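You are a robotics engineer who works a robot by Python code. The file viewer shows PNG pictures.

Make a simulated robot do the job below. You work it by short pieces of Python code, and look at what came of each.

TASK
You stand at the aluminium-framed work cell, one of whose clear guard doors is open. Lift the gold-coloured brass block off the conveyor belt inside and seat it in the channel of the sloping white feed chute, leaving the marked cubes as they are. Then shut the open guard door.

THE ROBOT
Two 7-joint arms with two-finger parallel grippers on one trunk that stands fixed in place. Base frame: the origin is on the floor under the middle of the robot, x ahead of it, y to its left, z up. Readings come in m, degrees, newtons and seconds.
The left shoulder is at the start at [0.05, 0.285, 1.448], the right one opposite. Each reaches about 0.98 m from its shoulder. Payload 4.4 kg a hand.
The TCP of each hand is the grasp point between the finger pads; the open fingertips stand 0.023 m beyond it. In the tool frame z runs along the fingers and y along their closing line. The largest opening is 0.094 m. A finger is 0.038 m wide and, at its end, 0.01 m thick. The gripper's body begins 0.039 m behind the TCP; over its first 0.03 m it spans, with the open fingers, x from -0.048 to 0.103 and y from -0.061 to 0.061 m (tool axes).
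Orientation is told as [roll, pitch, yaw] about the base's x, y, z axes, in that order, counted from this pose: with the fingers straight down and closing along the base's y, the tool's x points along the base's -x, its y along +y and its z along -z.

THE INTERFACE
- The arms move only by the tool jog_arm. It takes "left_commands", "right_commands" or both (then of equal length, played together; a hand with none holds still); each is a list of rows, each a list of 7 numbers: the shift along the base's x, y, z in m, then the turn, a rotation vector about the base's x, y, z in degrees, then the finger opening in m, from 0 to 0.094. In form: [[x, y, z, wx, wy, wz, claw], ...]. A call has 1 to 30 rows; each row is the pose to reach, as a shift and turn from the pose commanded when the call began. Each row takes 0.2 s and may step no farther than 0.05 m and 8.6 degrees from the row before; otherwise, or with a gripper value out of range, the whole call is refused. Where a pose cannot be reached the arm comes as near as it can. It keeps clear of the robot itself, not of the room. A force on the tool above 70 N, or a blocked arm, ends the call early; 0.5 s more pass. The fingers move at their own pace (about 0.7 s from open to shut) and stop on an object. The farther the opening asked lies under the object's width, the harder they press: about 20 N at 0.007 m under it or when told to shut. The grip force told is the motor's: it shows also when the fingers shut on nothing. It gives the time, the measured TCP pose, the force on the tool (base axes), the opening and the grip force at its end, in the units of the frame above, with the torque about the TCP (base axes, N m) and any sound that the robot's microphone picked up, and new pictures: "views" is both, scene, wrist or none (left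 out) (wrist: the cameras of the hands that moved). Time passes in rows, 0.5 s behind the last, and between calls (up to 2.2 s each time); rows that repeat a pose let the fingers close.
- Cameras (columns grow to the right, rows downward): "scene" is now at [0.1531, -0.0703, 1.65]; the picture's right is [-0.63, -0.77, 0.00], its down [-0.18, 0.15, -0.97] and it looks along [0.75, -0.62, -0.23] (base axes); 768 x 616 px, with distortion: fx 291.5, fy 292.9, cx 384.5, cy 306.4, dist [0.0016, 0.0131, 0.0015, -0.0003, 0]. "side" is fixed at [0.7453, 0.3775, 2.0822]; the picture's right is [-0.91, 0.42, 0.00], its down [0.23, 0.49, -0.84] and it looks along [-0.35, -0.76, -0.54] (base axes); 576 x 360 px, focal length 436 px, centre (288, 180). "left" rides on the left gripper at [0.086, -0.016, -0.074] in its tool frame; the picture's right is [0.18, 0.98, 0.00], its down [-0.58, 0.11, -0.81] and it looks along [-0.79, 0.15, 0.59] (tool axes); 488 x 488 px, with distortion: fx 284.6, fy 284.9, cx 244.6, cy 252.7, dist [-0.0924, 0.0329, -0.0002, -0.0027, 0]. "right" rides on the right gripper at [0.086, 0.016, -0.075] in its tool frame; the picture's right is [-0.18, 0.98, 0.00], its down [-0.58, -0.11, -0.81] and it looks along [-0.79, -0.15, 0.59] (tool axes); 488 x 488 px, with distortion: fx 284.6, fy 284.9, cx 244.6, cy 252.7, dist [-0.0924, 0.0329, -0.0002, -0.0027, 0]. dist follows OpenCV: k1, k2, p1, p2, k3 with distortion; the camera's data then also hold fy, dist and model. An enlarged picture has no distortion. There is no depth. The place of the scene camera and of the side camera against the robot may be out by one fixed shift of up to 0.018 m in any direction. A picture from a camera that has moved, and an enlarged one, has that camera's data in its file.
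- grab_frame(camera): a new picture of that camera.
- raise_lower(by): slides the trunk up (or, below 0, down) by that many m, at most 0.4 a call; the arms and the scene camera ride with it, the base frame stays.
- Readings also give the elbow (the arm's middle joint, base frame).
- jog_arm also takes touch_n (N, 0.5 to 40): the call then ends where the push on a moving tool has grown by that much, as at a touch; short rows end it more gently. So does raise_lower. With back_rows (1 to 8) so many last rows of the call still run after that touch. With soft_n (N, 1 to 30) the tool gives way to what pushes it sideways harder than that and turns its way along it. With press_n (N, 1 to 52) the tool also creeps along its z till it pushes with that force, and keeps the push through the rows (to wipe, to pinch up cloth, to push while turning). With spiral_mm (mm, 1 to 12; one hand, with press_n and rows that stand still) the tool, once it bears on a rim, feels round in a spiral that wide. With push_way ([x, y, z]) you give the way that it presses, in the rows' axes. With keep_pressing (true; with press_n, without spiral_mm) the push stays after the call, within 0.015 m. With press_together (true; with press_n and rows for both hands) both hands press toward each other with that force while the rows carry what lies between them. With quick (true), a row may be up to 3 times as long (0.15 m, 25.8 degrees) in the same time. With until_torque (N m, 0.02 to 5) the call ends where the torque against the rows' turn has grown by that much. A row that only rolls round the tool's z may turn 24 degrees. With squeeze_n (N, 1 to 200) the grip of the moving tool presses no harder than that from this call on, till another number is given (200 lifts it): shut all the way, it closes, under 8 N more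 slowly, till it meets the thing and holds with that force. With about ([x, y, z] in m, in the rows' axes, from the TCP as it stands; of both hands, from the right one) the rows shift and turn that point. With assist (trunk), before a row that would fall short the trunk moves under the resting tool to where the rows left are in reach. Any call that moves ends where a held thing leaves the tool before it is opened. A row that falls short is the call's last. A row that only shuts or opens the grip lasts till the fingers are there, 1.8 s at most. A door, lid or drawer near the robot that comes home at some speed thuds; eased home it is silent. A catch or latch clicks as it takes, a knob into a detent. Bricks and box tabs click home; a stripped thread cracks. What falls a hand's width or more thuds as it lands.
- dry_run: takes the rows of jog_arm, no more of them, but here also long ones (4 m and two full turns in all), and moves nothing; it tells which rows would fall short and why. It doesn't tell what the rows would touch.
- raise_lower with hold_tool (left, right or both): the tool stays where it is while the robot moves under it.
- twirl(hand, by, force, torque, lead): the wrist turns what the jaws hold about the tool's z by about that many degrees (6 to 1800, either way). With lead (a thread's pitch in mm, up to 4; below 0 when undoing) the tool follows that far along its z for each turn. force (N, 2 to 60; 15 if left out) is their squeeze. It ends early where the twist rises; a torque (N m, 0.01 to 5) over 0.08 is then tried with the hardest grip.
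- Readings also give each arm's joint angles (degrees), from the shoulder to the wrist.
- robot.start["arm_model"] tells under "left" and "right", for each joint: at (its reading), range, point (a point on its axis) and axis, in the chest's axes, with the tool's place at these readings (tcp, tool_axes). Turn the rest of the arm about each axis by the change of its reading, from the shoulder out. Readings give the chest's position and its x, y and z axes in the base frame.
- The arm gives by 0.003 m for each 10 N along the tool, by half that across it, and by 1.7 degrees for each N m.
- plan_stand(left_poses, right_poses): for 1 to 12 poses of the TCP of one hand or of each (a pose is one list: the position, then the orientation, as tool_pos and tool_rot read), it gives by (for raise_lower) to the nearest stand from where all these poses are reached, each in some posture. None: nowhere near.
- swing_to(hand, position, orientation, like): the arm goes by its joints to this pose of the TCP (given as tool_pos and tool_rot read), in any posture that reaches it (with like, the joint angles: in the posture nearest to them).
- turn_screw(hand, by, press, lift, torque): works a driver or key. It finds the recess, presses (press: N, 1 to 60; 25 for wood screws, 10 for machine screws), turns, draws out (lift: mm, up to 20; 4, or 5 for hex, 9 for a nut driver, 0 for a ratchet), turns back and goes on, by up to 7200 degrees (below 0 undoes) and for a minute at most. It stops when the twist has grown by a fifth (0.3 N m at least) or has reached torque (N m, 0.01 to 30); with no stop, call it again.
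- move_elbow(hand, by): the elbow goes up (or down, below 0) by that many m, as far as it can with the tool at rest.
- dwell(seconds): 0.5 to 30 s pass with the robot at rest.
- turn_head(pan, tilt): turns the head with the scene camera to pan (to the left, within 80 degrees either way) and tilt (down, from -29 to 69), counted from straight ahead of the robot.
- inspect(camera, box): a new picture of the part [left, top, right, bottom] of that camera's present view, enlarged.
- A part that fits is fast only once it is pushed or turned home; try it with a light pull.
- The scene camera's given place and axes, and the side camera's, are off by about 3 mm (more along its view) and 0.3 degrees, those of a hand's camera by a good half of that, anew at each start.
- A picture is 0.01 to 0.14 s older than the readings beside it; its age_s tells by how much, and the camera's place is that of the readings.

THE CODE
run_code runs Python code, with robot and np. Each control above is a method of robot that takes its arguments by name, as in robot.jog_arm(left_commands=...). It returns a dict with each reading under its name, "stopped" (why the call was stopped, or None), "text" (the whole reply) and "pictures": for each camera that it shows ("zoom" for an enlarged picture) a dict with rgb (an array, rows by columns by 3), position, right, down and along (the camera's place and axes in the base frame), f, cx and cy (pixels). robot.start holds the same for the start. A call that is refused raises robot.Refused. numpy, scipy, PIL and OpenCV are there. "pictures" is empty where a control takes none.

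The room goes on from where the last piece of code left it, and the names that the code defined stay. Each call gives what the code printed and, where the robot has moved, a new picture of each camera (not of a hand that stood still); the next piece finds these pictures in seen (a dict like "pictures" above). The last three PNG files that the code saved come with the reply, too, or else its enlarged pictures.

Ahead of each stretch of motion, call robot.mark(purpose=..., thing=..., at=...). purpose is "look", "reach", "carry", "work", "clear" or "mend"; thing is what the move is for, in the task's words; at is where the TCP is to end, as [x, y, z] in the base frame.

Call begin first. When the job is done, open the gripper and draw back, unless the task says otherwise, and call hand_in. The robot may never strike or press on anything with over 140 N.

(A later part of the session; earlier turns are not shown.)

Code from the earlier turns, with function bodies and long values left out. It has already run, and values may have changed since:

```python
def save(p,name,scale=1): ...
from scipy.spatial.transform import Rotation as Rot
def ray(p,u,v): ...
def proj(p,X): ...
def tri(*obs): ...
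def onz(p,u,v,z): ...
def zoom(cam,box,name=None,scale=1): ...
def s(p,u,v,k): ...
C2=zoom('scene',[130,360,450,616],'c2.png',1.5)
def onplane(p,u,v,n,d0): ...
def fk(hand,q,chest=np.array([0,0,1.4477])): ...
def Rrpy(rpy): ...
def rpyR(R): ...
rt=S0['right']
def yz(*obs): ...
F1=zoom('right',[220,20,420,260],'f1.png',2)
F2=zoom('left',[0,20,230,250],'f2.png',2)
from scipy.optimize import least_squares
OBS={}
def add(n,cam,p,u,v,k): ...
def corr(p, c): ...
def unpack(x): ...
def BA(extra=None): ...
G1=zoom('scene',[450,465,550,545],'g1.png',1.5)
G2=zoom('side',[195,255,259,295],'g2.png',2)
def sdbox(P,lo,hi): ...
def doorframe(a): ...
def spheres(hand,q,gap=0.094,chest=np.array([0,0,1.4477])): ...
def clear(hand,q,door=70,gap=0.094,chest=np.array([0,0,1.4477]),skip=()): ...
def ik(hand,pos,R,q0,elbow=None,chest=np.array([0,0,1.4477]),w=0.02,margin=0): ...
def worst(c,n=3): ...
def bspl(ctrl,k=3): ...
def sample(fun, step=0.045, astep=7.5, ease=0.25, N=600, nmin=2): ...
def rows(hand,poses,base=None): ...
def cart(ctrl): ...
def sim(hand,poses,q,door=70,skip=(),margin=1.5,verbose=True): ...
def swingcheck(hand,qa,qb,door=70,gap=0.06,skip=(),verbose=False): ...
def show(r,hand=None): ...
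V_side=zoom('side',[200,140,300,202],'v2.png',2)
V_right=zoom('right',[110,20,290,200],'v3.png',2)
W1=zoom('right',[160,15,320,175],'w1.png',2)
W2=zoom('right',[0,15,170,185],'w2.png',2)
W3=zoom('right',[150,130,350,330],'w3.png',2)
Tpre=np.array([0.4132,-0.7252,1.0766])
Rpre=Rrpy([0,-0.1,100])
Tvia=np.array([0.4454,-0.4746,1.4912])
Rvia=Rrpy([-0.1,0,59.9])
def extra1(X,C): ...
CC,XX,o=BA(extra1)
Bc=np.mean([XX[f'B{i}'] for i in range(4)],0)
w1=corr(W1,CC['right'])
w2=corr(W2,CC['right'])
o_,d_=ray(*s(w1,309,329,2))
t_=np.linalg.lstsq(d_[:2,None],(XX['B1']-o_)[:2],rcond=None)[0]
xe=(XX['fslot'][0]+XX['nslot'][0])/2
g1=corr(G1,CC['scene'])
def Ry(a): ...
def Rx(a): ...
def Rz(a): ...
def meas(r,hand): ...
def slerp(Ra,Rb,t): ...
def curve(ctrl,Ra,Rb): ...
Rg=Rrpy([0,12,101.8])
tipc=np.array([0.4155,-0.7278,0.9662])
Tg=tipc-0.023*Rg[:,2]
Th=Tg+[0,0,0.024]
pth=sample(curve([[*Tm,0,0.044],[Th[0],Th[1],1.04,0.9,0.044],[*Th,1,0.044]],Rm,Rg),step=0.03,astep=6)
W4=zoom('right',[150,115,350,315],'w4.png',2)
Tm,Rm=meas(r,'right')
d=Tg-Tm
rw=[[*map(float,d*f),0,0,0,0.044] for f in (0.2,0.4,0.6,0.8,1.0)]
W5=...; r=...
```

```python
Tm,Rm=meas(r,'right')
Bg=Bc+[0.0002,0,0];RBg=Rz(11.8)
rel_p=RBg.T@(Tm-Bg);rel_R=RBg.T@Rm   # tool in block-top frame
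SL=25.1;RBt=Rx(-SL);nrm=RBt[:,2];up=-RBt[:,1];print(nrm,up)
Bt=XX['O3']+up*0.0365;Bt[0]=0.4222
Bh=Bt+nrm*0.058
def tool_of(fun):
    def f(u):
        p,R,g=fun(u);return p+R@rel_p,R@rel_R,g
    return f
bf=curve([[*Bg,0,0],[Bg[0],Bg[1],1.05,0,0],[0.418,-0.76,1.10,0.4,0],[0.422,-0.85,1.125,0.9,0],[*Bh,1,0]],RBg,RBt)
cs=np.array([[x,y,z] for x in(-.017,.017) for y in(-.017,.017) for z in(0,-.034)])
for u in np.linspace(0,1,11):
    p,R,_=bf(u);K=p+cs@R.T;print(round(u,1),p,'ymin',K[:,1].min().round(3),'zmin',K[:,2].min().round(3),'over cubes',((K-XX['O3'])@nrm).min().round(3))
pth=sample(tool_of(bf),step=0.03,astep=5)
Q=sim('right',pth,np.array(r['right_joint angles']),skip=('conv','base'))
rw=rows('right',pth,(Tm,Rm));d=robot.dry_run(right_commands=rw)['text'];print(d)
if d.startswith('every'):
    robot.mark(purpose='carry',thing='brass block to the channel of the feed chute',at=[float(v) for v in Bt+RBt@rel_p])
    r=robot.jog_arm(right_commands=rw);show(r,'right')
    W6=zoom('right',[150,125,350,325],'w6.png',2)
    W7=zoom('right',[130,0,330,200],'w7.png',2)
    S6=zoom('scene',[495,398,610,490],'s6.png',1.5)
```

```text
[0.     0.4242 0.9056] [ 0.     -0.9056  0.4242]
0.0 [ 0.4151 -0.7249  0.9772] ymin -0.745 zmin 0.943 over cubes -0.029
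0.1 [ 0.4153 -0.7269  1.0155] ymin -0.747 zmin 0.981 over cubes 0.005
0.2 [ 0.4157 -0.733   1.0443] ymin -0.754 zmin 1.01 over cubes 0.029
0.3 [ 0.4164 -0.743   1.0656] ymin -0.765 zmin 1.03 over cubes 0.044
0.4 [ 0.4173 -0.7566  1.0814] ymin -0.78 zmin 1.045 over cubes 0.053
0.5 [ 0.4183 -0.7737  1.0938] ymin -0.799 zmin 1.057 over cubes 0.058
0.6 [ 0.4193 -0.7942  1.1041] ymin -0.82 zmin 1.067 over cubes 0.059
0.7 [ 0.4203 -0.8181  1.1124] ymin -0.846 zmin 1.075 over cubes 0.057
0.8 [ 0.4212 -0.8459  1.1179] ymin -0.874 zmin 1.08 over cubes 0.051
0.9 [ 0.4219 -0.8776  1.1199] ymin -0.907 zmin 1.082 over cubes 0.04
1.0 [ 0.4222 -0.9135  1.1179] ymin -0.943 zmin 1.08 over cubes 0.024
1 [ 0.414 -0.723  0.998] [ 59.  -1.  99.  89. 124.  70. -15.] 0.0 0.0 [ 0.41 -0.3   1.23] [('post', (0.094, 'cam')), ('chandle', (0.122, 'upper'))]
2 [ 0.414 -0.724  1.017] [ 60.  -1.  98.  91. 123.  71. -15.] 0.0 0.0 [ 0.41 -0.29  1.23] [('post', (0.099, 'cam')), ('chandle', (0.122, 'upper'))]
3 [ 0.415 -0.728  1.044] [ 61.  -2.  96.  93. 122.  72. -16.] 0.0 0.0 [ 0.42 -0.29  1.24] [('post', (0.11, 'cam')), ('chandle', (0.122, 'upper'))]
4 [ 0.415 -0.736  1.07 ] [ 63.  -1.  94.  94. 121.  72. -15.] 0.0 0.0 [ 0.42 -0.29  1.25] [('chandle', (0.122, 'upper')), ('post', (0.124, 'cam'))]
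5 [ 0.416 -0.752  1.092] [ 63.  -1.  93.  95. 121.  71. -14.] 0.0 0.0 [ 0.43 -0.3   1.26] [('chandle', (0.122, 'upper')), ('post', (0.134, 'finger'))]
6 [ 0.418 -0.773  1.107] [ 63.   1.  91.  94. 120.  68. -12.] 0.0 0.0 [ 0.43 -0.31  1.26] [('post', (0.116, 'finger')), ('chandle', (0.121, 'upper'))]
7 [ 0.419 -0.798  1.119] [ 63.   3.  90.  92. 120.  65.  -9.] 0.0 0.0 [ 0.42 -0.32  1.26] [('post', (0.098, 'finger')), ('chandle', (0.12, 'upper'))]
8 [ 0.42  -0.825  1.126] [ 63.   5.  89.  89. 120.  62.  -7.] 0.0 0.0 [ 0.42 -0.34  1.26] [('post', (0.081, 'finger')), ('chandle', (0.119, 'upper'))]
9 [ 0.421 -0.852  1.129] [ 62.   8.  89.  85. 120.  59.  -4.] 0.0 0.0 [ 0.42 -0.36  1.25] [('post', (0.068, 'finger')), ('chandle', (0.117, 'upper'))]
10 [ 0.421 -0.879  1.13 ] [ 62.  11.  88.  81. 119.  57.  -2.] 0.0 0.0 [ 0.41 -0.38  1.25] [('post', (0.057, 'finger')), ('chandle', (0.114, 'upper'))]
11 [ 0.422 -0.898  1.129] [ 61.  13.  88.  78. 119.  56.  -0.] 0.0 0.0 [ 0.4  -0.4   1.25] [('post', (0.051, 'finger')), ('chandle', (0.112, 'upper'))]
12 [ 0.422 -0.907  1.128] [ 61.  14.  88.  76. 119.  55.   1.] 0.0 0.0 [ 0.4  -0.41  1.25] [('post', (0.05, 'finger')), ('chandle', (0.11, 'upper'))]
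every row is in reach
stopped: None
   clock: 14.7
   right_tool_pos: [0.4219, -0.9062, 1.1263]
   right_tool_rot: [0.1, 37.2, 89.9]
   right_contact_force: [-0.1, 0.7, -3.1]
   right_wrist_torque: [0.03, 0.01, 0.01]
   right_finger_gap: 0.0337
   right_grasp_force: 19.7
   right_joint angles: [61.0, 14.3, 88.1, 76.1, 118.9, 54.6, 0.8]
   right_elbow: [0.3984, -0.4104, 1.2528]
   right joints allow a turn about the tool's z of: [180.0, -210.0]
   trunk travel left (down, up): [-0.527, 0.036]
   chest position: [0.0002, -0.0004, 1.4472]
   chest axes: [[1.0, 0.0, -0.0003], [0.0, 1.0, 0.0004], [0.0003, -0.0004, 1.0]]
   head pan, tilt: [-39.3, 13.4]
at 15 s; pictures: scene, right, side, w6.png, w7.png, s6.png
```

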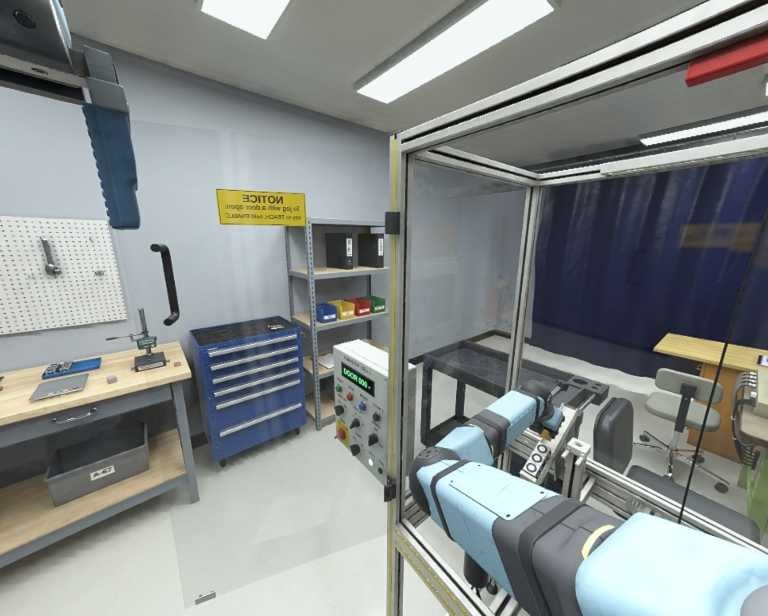

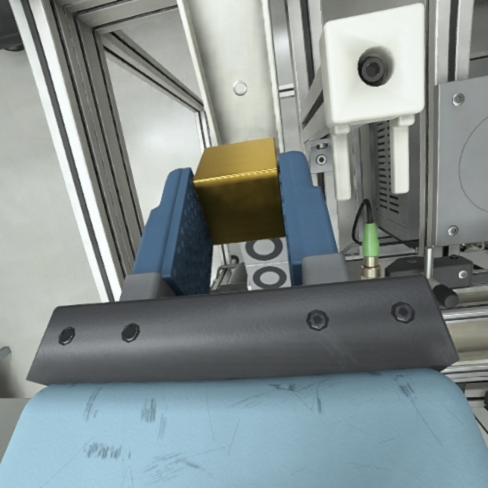

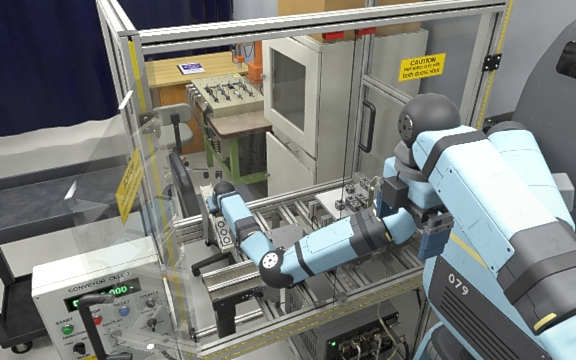

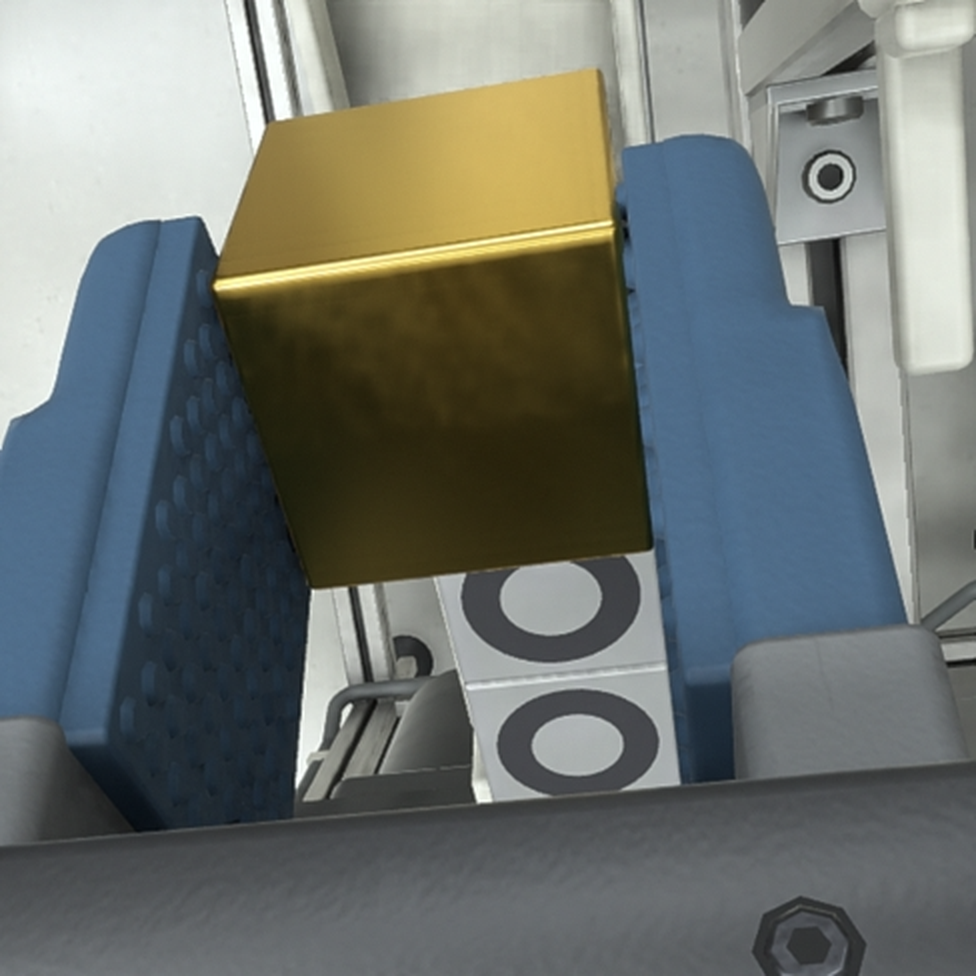

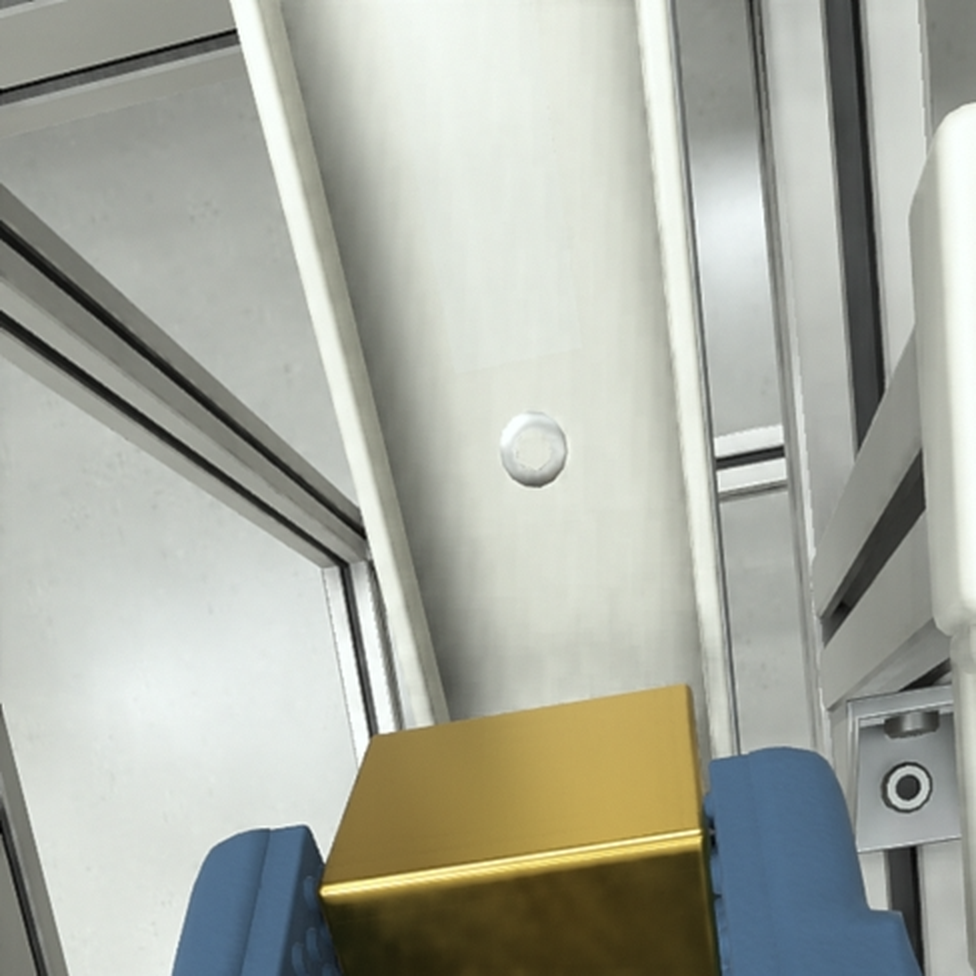

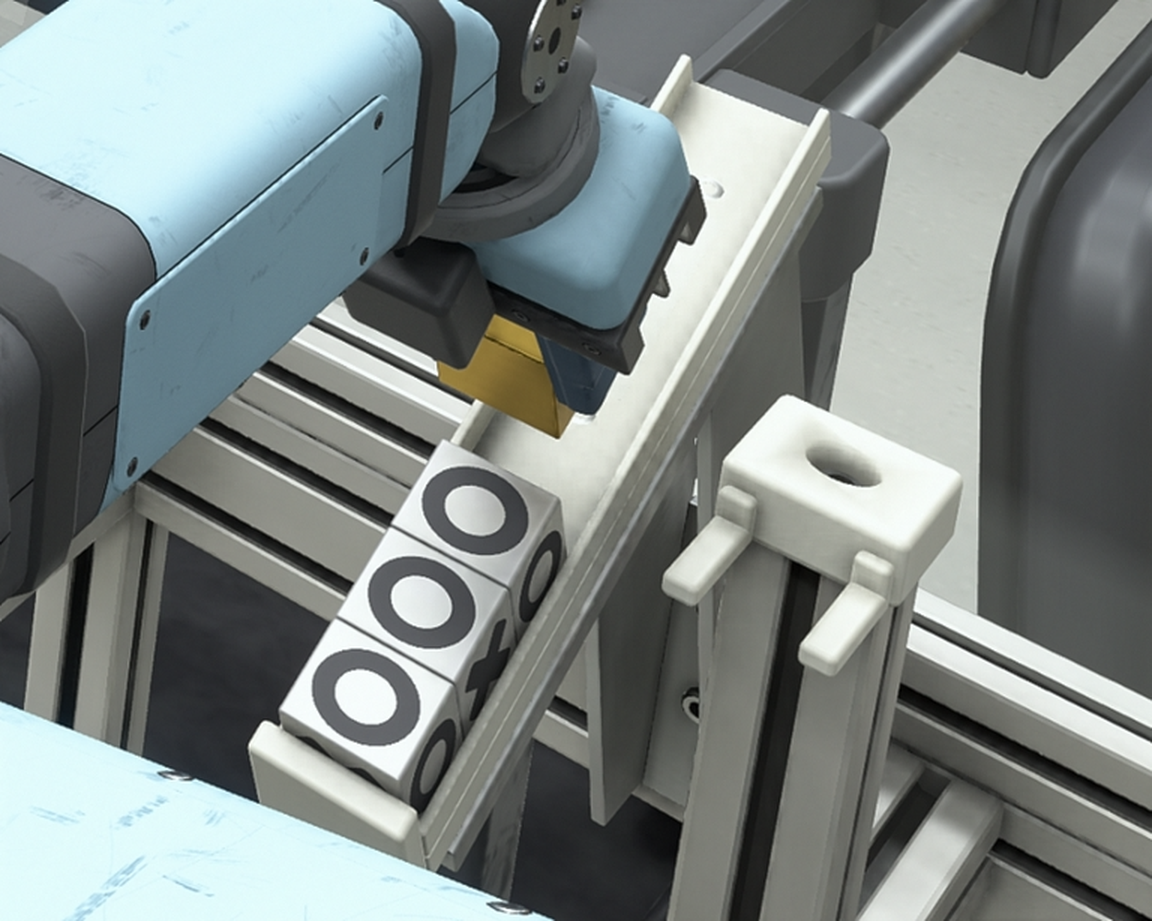

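```python
w6=corr(W6,CC['right']);w7=corr(W7,CC['right'])
print((proj(w7,XX['screw_lo'])+.5)*2,(proj(w6,np.array([XX['O3'],XX['O2']]))+.5)*2)
add('screw_lo','right',W7,533,449,2);add('O3','right',W6,551,599,2);add('O2','right',W6,578,746,2)
for i,uv in enumerate([(335,511),(255,229),(606,169),(637,471)]): add(f'B{i}','right',W4,*uv,2)
CC,XX,o=BA(extra1);print(o.cost,np.abs(o.fun).max())
for n in ('O1','O2','O3','screw_lo','screw_hi','wall+x top','wall-x top','c3 +x top','c3 -x top'): print(n,XX[n],((XX[n]-XX['O3'])@np.array([up,nrm]).T))
print('block centre at pick',np.mean([XX[f'B{i}'] for i in range(4)],0),Bc)
w6=corr(W6,CC['right']);w7=corr(W7,CC['right'])
fl=XX['screw_lo']@nrm;wt=XX['wall+x top']@nrm
print('floor +x edge',onplane(*s(w7,283,10,2),nrm,fl),onplane(*s(w7,449,715,2),nrm,fl))
print('floor -x edge',onplane(*s(w7,636,10,2),nrm,fl),onplane(*s(w7,700,680,2),nrm,fl))
print('wall +x outer',onplane(*s(w7,232,10,2),nrm,wt),onplane(*s(w7,403,715,2),nrm,wt))
Tm,Rm=meas(r,'right');RB=Rm@rel_R.T;Bn=Tm-RB@rel_p;print('block now',Bn,(Bn-XX['O3'])@np.array([up,nrm]).T,Rot.from_matrix(RB).as_euler('xyz',degrees=True))
K=Bn+(cs*0.985)@RB.T
print((proj(w6,K)+.5)*2);print((proj(corr(S6,CC['scene']),K)+.5)*1.5, (proj(corr(S6,CC['scene']),XX['O3'])+.5)*1.5)
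```

```text
[[549.3256 470.4836]] [[528.5706 417.6855]
 [563.1791 605.9002]]
63.42020493254525 10.833065480527596
O1 [ 0.4225 -0.8419  1.0212] [-0.0549 -0.0206]
O2 [ 0.4213 -0.8553  1.0468] [-0.0319 -0.0031]
O3 [ 0.4212 -0.8829  1.0631] [0. 0.]
screw_lo [ 0.424  -0.9792  1.0474] [ 0.0805 -0.0551]
screw_hi [ 0.4236 -1.0603  1.0909] [ 0.1724 -0.0501]
wall+x top [ 0.4443 -1.0882  1.1171] [ 0.2088 -0.0382]
wall-x top [ 0.4036 -1.0885  1.1175] [ 0.2093 -0.0379]
c3 +x top [ 0.4389 -0.9173  1.0579] [ 0.0289 -0.0193]
c3 -x top [ 0.407  -0.9184  1.0572] [ 0.0296 -0.0204]
block centre at pick [ 0.4149 -0.7248  0.9773] [ 0.4149 -0.7249  0.9772]
floor +x edge [ 0.443  -1.0205  1.0667] [ 0.4426 -0.9505  1.0339]
floor -x edge [ 0.4053 -1.0144  1.0639] [ 0.4056 -0.9495  1.0335]
wall +x outer [ 0.4449 -1.0133  1.0821] [ 0.4458 -0.9496  1.0522]
block now [ 0.4224 -0.913   1.1164] [0.0498 0.0355] [-25.3     -0.0797  -0.0395]
[[647.2152 237.1121]
 [622.5518  79.3082]
 [676.3963 563.1536]
 [650.5397 375.0798]
 [237.3698 297.7209]
 [288.6369 134.2708]
 [333.4169 602.2064]
 [362.3904 413.5726]]
[[609.5574 286.7298]
 [615.8056 358.7658]
 [557.1933 373.4335]
 [564.5303 445.1516]
 [488.2401 231.1938]
 [496.4674 302.1554]
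 [435.2673 314.3356]
 [444.5973 385.0343]] [[455.7995 507.7527]]
at 15 s; pictures: none, as the robot has not moved
```

```python
OBS['O3']=[o for o in OBS['O3'] if o[0]!='right'];OBS['O2']=[o for o in OBS['O2'] if o[0]!='right']
add('O2','right',W6,551,599,2);add('O1','right',W6,578,746,2)
CC,XX,o=BA(extra1);print(o.cost,np.abs(o.fun).max())
for c in CC: print(c,CC[c][:3],np.degrees(CC[c][3:6]),CC[c][6:])
UN=np.array([up,nrm]).T
for n in ('O1','O2','O3','screw_lo','screw_hi','wall+x top','wall-x top','c3 +x top','c3 -x top'): print(n,XX[n],(XX[n]-XX['O3'])@UN)
print('block centre at pick',np.mean([XX[f'B{i}'] for i in range(4)],0),Bc)
w6=corr(W6,CC['right']);w7=corr(W7,CC['right'])
print((proj(w7,XX['screw_lo'])+.5)*2,(proj(w6,np.array([XX['O2'],XX['O1']]))+.5)*2)
fl=XX['screw_lo']@nrm;wt=XX['wall+x top']@nrm
print('floor +x edge',onplane(*s(w7,283,10,2),nrm,fl),onplane(*s(w7,449,715,2),nrm,fl))
print('floor -x edge',onplane(*s(w7,636,10,2),nrm,fl),onplane(*s(w7,700,680,2),nrm,fl))
print('screw by wrist',onplane(*s(w7,533,449,2),nrm,fl),'O2',onplane(*s(w6,551,599,2),nrm,XX['O2']@nrm),'O1',onplane(*s(w6,578,746,2),nrm,XX['O1']@nrm))
print('block now',Bn,(Bn-XX['O3'])@UN)
K=Bn+(cs*0.975)@RB.T
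print((proj(w6,K)+.5)*2);print((proj(corr(S6,CC['scene']),K)+.5)*1.5, (proj(corr(S6,CC['scene']),XX['O3'])+.5)*1.5)
```

```text
30.503122532297276 2.134024042028585
scene [ 0.0003 -0.0001  0.0011] [ 0.129  -0.268  -0.2574] [-0.0151 -0.0046  0.0001]
side [ 0.0009 -0.0002  0.0007] [-0.1929 -0.1987 -0.3545] [-0.0151 -0.0046  0.0001]
right [-0.0005 -0.0006  0.0038] [-0.1716  0.3841 -0.1448] []
left [-0.0002 -0.0004 -0.0035] [ 0.1034 -0.108   0.0514] []
O1 [ 0.4232 -0.8442  1.0193] [-0.0682 -0.0009]
O2 [ 0.4234 -0.8747  1.0339] [-0.0344 -0.0006]
O3 [ 0.4233 -0.9056  1.0491] [0. 0.]
screw_lo [ 0.424  -0.9794  1.0471] [ 0.066  -0.0331]
screw_hi [ 0.4239 -1.063   1.0893] [ 0.1597 -0.0303]
wall+x top [ 0.4446 -1.0911  1.1156] [ 0.1962 -0.0185]
wall-x top [ 0.4038 -1.0915  1.1159] [ 0.1967 -0.0183]
c3 +x top [ 0.4392 -0.9191  1.0566] [0.0155 0.001 ]
c3 -x top [ 0.4072 -0.9203  1.0558] [ 0.0162 -0.0001]
block centre at pick [ 0.4149 -0.7248  0.9772] [ 0.4149 -0.7249  0.9772]
[[533.5679 449.6427]] [[552.3869 599.3224]
 [579.0978 746.4182]]
floor +x edge [ 0.4431 -1.0208  1.0665] [ 0.4427 -0.9505  1.0336]
floor -x edge [ 0.4052 -1.0147  1.0636] [ 0.4056 -0.9496  1.0331]
screw by wrist [ 0.424  -0.9794  1.0471] O2 [ 0.4235 -0.8747  1.0339] O1 [ 0.4233 -0.8442  1.0193]
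block now [ 0.4224 -0.913   1.1164] [0.0353 0.0578]
[[644.5131 240.1453]
 [620.6843  83.371 ]
 [673.9268 561.9987]
 [648.7616 375.7822]
 [240.0497 299.9211]
 [290.3336 137.6917]
 [334.7323 600.7034]
 [363.2761 413.9468]]
[[607.2331 285.876 ]
 [613.438  357.1794]
 [555.5562 371.6752]
 [562.8249 442.6708]
 [487.1851 231.0419]
 [495.3276 301.2918]
 [434.902  313.3556]
 [444.1221 383.3507]] [[476.3113 510.5747]]
at 15 s; pictures: none, as the robot has not moved
```

```python
def camM(p): return np.array([p['right'],p['down'],p['along']],float).T
for nm,p,T,R in (('start',rt,np.array(robot.start['right_tool_pos']),Rrpy(robot.start['right_tool_rot'])),('via',V_right,Tvia,Rvia),('pre',W1,Tpre,Rpre),('w4',W4,np.array([0.4141,-0.7231,1.0118]),Rrpy([0.2,12,102])),('w5',W5,np.array([0.4142,-0.7231,0.9891]),Rrpy([0.2,11.9,101.8])),('w6',W6,Tm,Rm),('jogpic',seen['right'],Tm,Rm)):
    print(nm,R.T@(p['position']-T),R.T@p['along'],R.T@p['right'])
g=robot.grab_frame(camera='right');print(g['text']);print(g['pictures']['right']['position'],W6['position'])
# block pose from the wrist picture itself (top-face frame)
def fitblock(p,uvs,x0,a=0.0331):
    loc={'B0':[1,1,0],'B1':[1,-1,0],'B2':[-1,-1,0],'B3':[-1,1,0],'b1':[1,-1,-2],'b2':[-1,-1,-2],'b0':[1,1,-2],'b3':[-1,1,-2]}
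    def f(x):
        R=Rot.from_euler('xyz',x[3:6],degrees=True).as_matrix()
        return np.ravel([(proj(p,x[:3]+R@np.array(loc[k])*a/2)[0]+.5)*2-.5-np.array(v) for k,v in uvs.items()])
    o=least_squares(f,x0);return o.x,np.abs(o.fun).max()
print(fitblock(w6,{'B0':(311,589),'B1':(215,286),'B2':(616,224),'B3':(653,550),'b1':(266,124),'b2':(601,68)},np.r_[Bn,-25,0,0]))
print(fitblock(corr(W5,CC['right']),{'B0':(311,589),'B1':(214,289),'B2':(615,225),'B3':(651,549),'b1':(265,127)},np.r_[Bg,0,0,11.8]))
```

```text
start [ 0.0861  0.0163 -0.0756] [-0.7918 -0.1497  0.5921] [-0.1838  0.983   0.0026]
via [ 0.0864  0.0155 -0.0743] [-0.7907 -0.1503  0.5934] [-0.1859  0.9826  0.0012]
pre [ 0.0863  0.0175 -0.0729] [-0.7919 -0.1492  0.5922] [-0.1829  0.9831  0.0031]
w4 [ 0.0868  0.0168 -0.0745] [-0.7931 -0.15    0.5904] [-0.1861  0.9826 -0.0002]
w5 [ 0.0863  0.0163 -0.0748] [-0.7925 -0.1486  0.5916] [-0.1837  0.983   0.0009]
w6 [ 0.0877  0.0146 -0.0745] [-0.7923 -0.1486  0.5918] [-0.1839  0.983   0.0007]
jogpic [ 0.0877  0.0146 -0.0745] [-0.7923 -0.1486  0.5918] [-0.1839  0.983   0.0007]
taken
[ 0.4074 -0.931   1.2387] [ 0.4074 -0.931   1.2387]
(array([  0.4243,  -0.9145,   1.117 , -25.535 ,  -0.0035,  -0.0043]), np.float64(2.569743124169179))
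(array([ 0.4153, -0.7244,  0.9765, -0.2059, -0.4938, 11.8827]), np.float64(1.4098974823964454))
at 15 s; pictures: none, as the robot has not moved
```

```python
ds=[0.005,0.010,0.015,0.020,0.025,0.030,0.035,0.040,0.044,0.048,0.051,0.0535,0.0555,0.057,0.0585,0.060,0.0615,0.063]
rw=[[*map(float,-nrm*d+(up*0.0007+np.array([-0.0002,0,0]))*min(1,d/0.02)),0.3*min(1,d/0.02),0,0,0.0] for d in ds]
T0=Tm.copy()
r=robot.jog_arm(right_commands=rw,touch_n=3);show(r,'right')
Tm,Rm=meas(r,'right');print((Tm-T0)@UN)
W8=zoom('right',[150,105,350,305],'w8.png',2)
S8=zoom('scene',[515,415,585,471],'s8.png',1.5)
D8=zoom('side',[185,195,255,239],'d8.png',2)
```

```text
stopped: stopped in row 16 (right hand): the force on the tool changed by as much as was asked; the commanded pose now lies on the row's line, as far along as the tool got
   clock: 18.4
   right_tool_pos: [0.423, -0.9308, 1.075]
   right_tool_rot: [0.1, 37.2, 89.9]
   right_contact_force: [0.5, 0.6, -3.0]
   right_wrist_torque: [0.03, -0.01, -0.03]
   right_finger_gap: 0.0337
   right_grasp_force: 19.9
   right_joint angles: [57.4, 18.3, 90.6, 67.0, 119.2, 49.9, 5.0]
   right_elbow: [0.381, -0.4361, 1.2384]
   right joints allow a turn about the tool's z of: [170.0, -210.0]
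   trunk travel left (down, up): [-0.527, 0.037]
   chest position: [-0.0, -0.0002, 1.4472]
   chest axes: [[1.0, 0.0, -0.0001], [0.0, 1.0, 0.0002], [0.0001, -0.0002, 1.0]]
   head pan, tilt: [-39.3, 13.4]
   stopped in row 16 (right hand): the force on the tool changed by as much as was asked; the commanded pose now lies on the row's line, as far along as the tool got
[ 0.0005 -0.0569]
at 18 s; pictures: scene, right, side, w8.png, s8.png, d8.png
```

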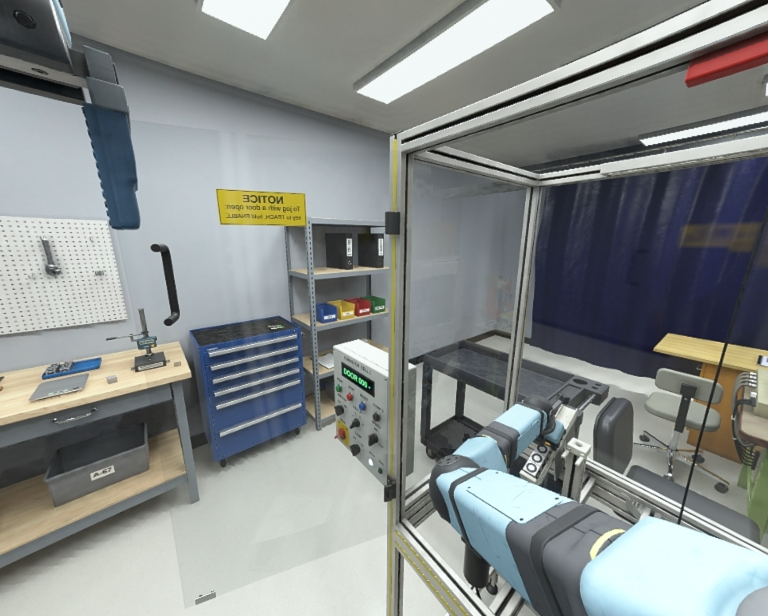

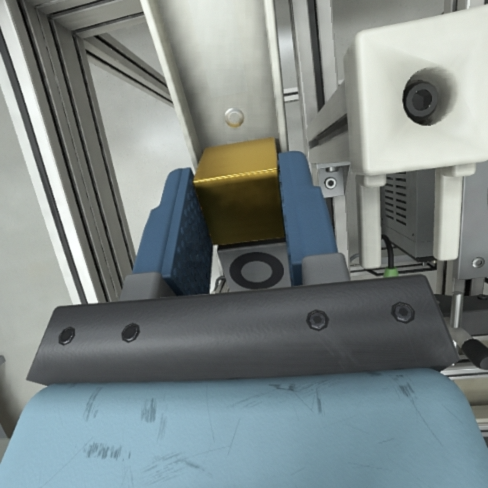

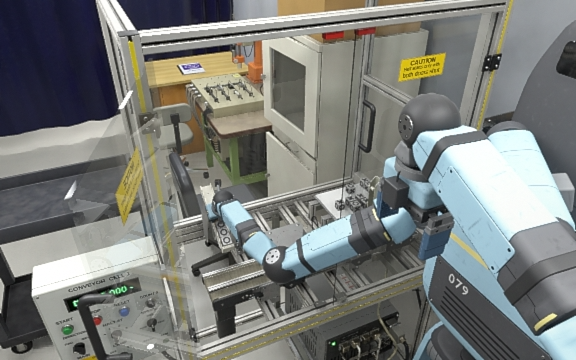

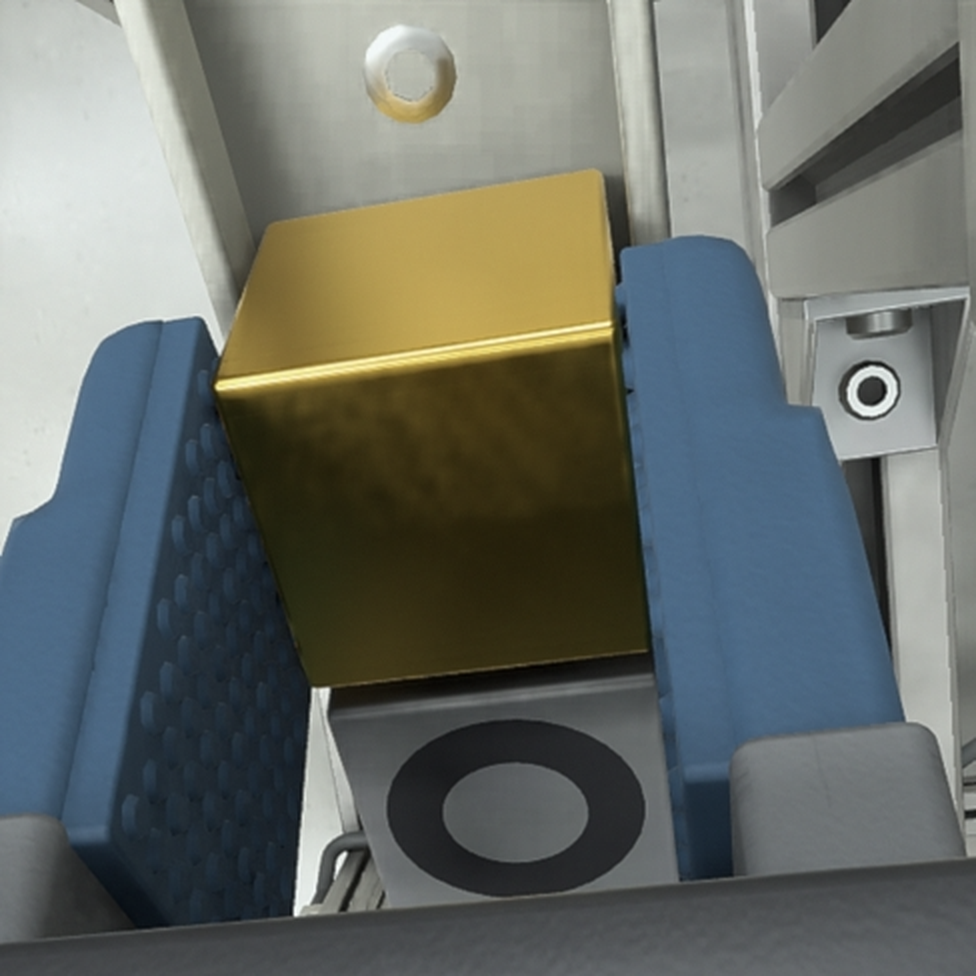

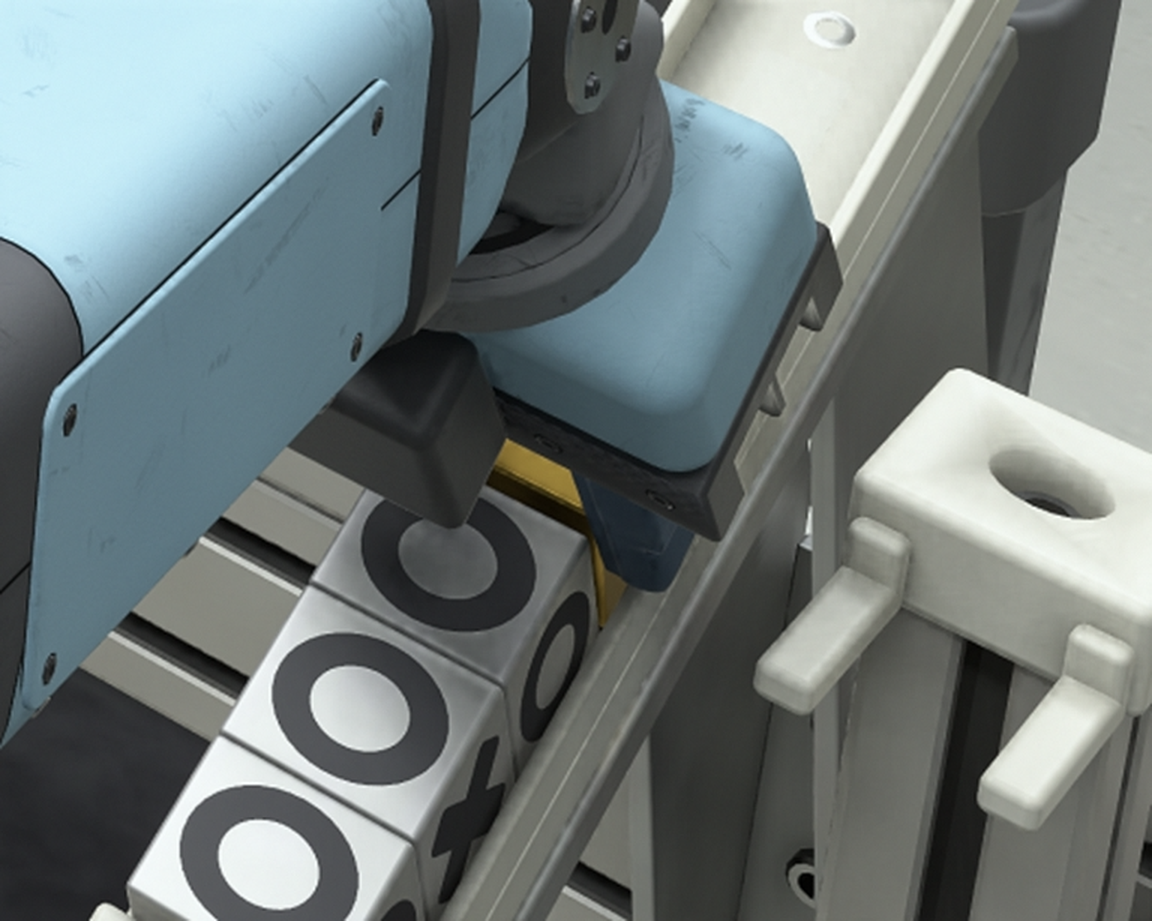

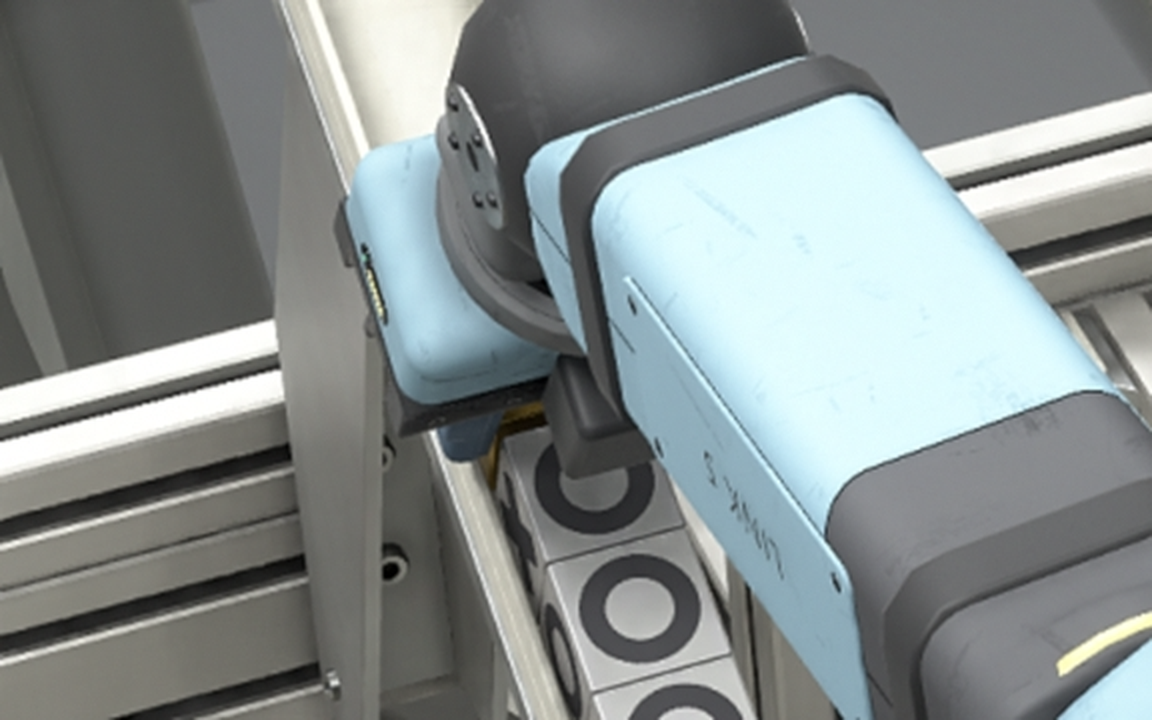

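```python
d=-nrm*0.001-up*0.001
r=robot.jog_arm(right_commands=[[*map(float,d),0,0,0,0.0],[*map(float,d),0,0,0,0.046]]);show(r,'right')
W9=zoom('right',[150,105,350,305],'w9.png',2)
S9=zoom('scene',[515,415,585,471],'s9.png',1.5)
```

```text
stopped: None
   clock: 19.2
   right_tool_pos: [0.4217, -0.9302, 1.074]
   right_tool_rot: [-0.4, 36.9, 89.7]
   right_contact_force: [0.1, 0.1, -0.5]
   right_wrist_torque: [0.03, -0.01, 0.03]
   right_finger_gap: 0.0459
   right_grasp_force: 0.1
   right_joint angles: [57.4, 18.3, 90.8, 67.2, 119.7, 50.1, 4.6]
   right_elbow: [0.381, -0.4361, 1.2384]
   right joints allow a turn about the tool's z of: [180.0, -210.0]
   trunk travel left (down, up): [-0.527, 0.037]
   chest position: [-0.0001, -0.0002, 1.4472]
   chest axes: [[1.0, 0.0, 0.0], [0.0, 1.0, 0.0002], [0.0, -0.0002, 1.0]]
   head pan, tilt: [-39.3, 13.4]
at 19 s; pictures: scene, right, side, w9.png, s9.png
```

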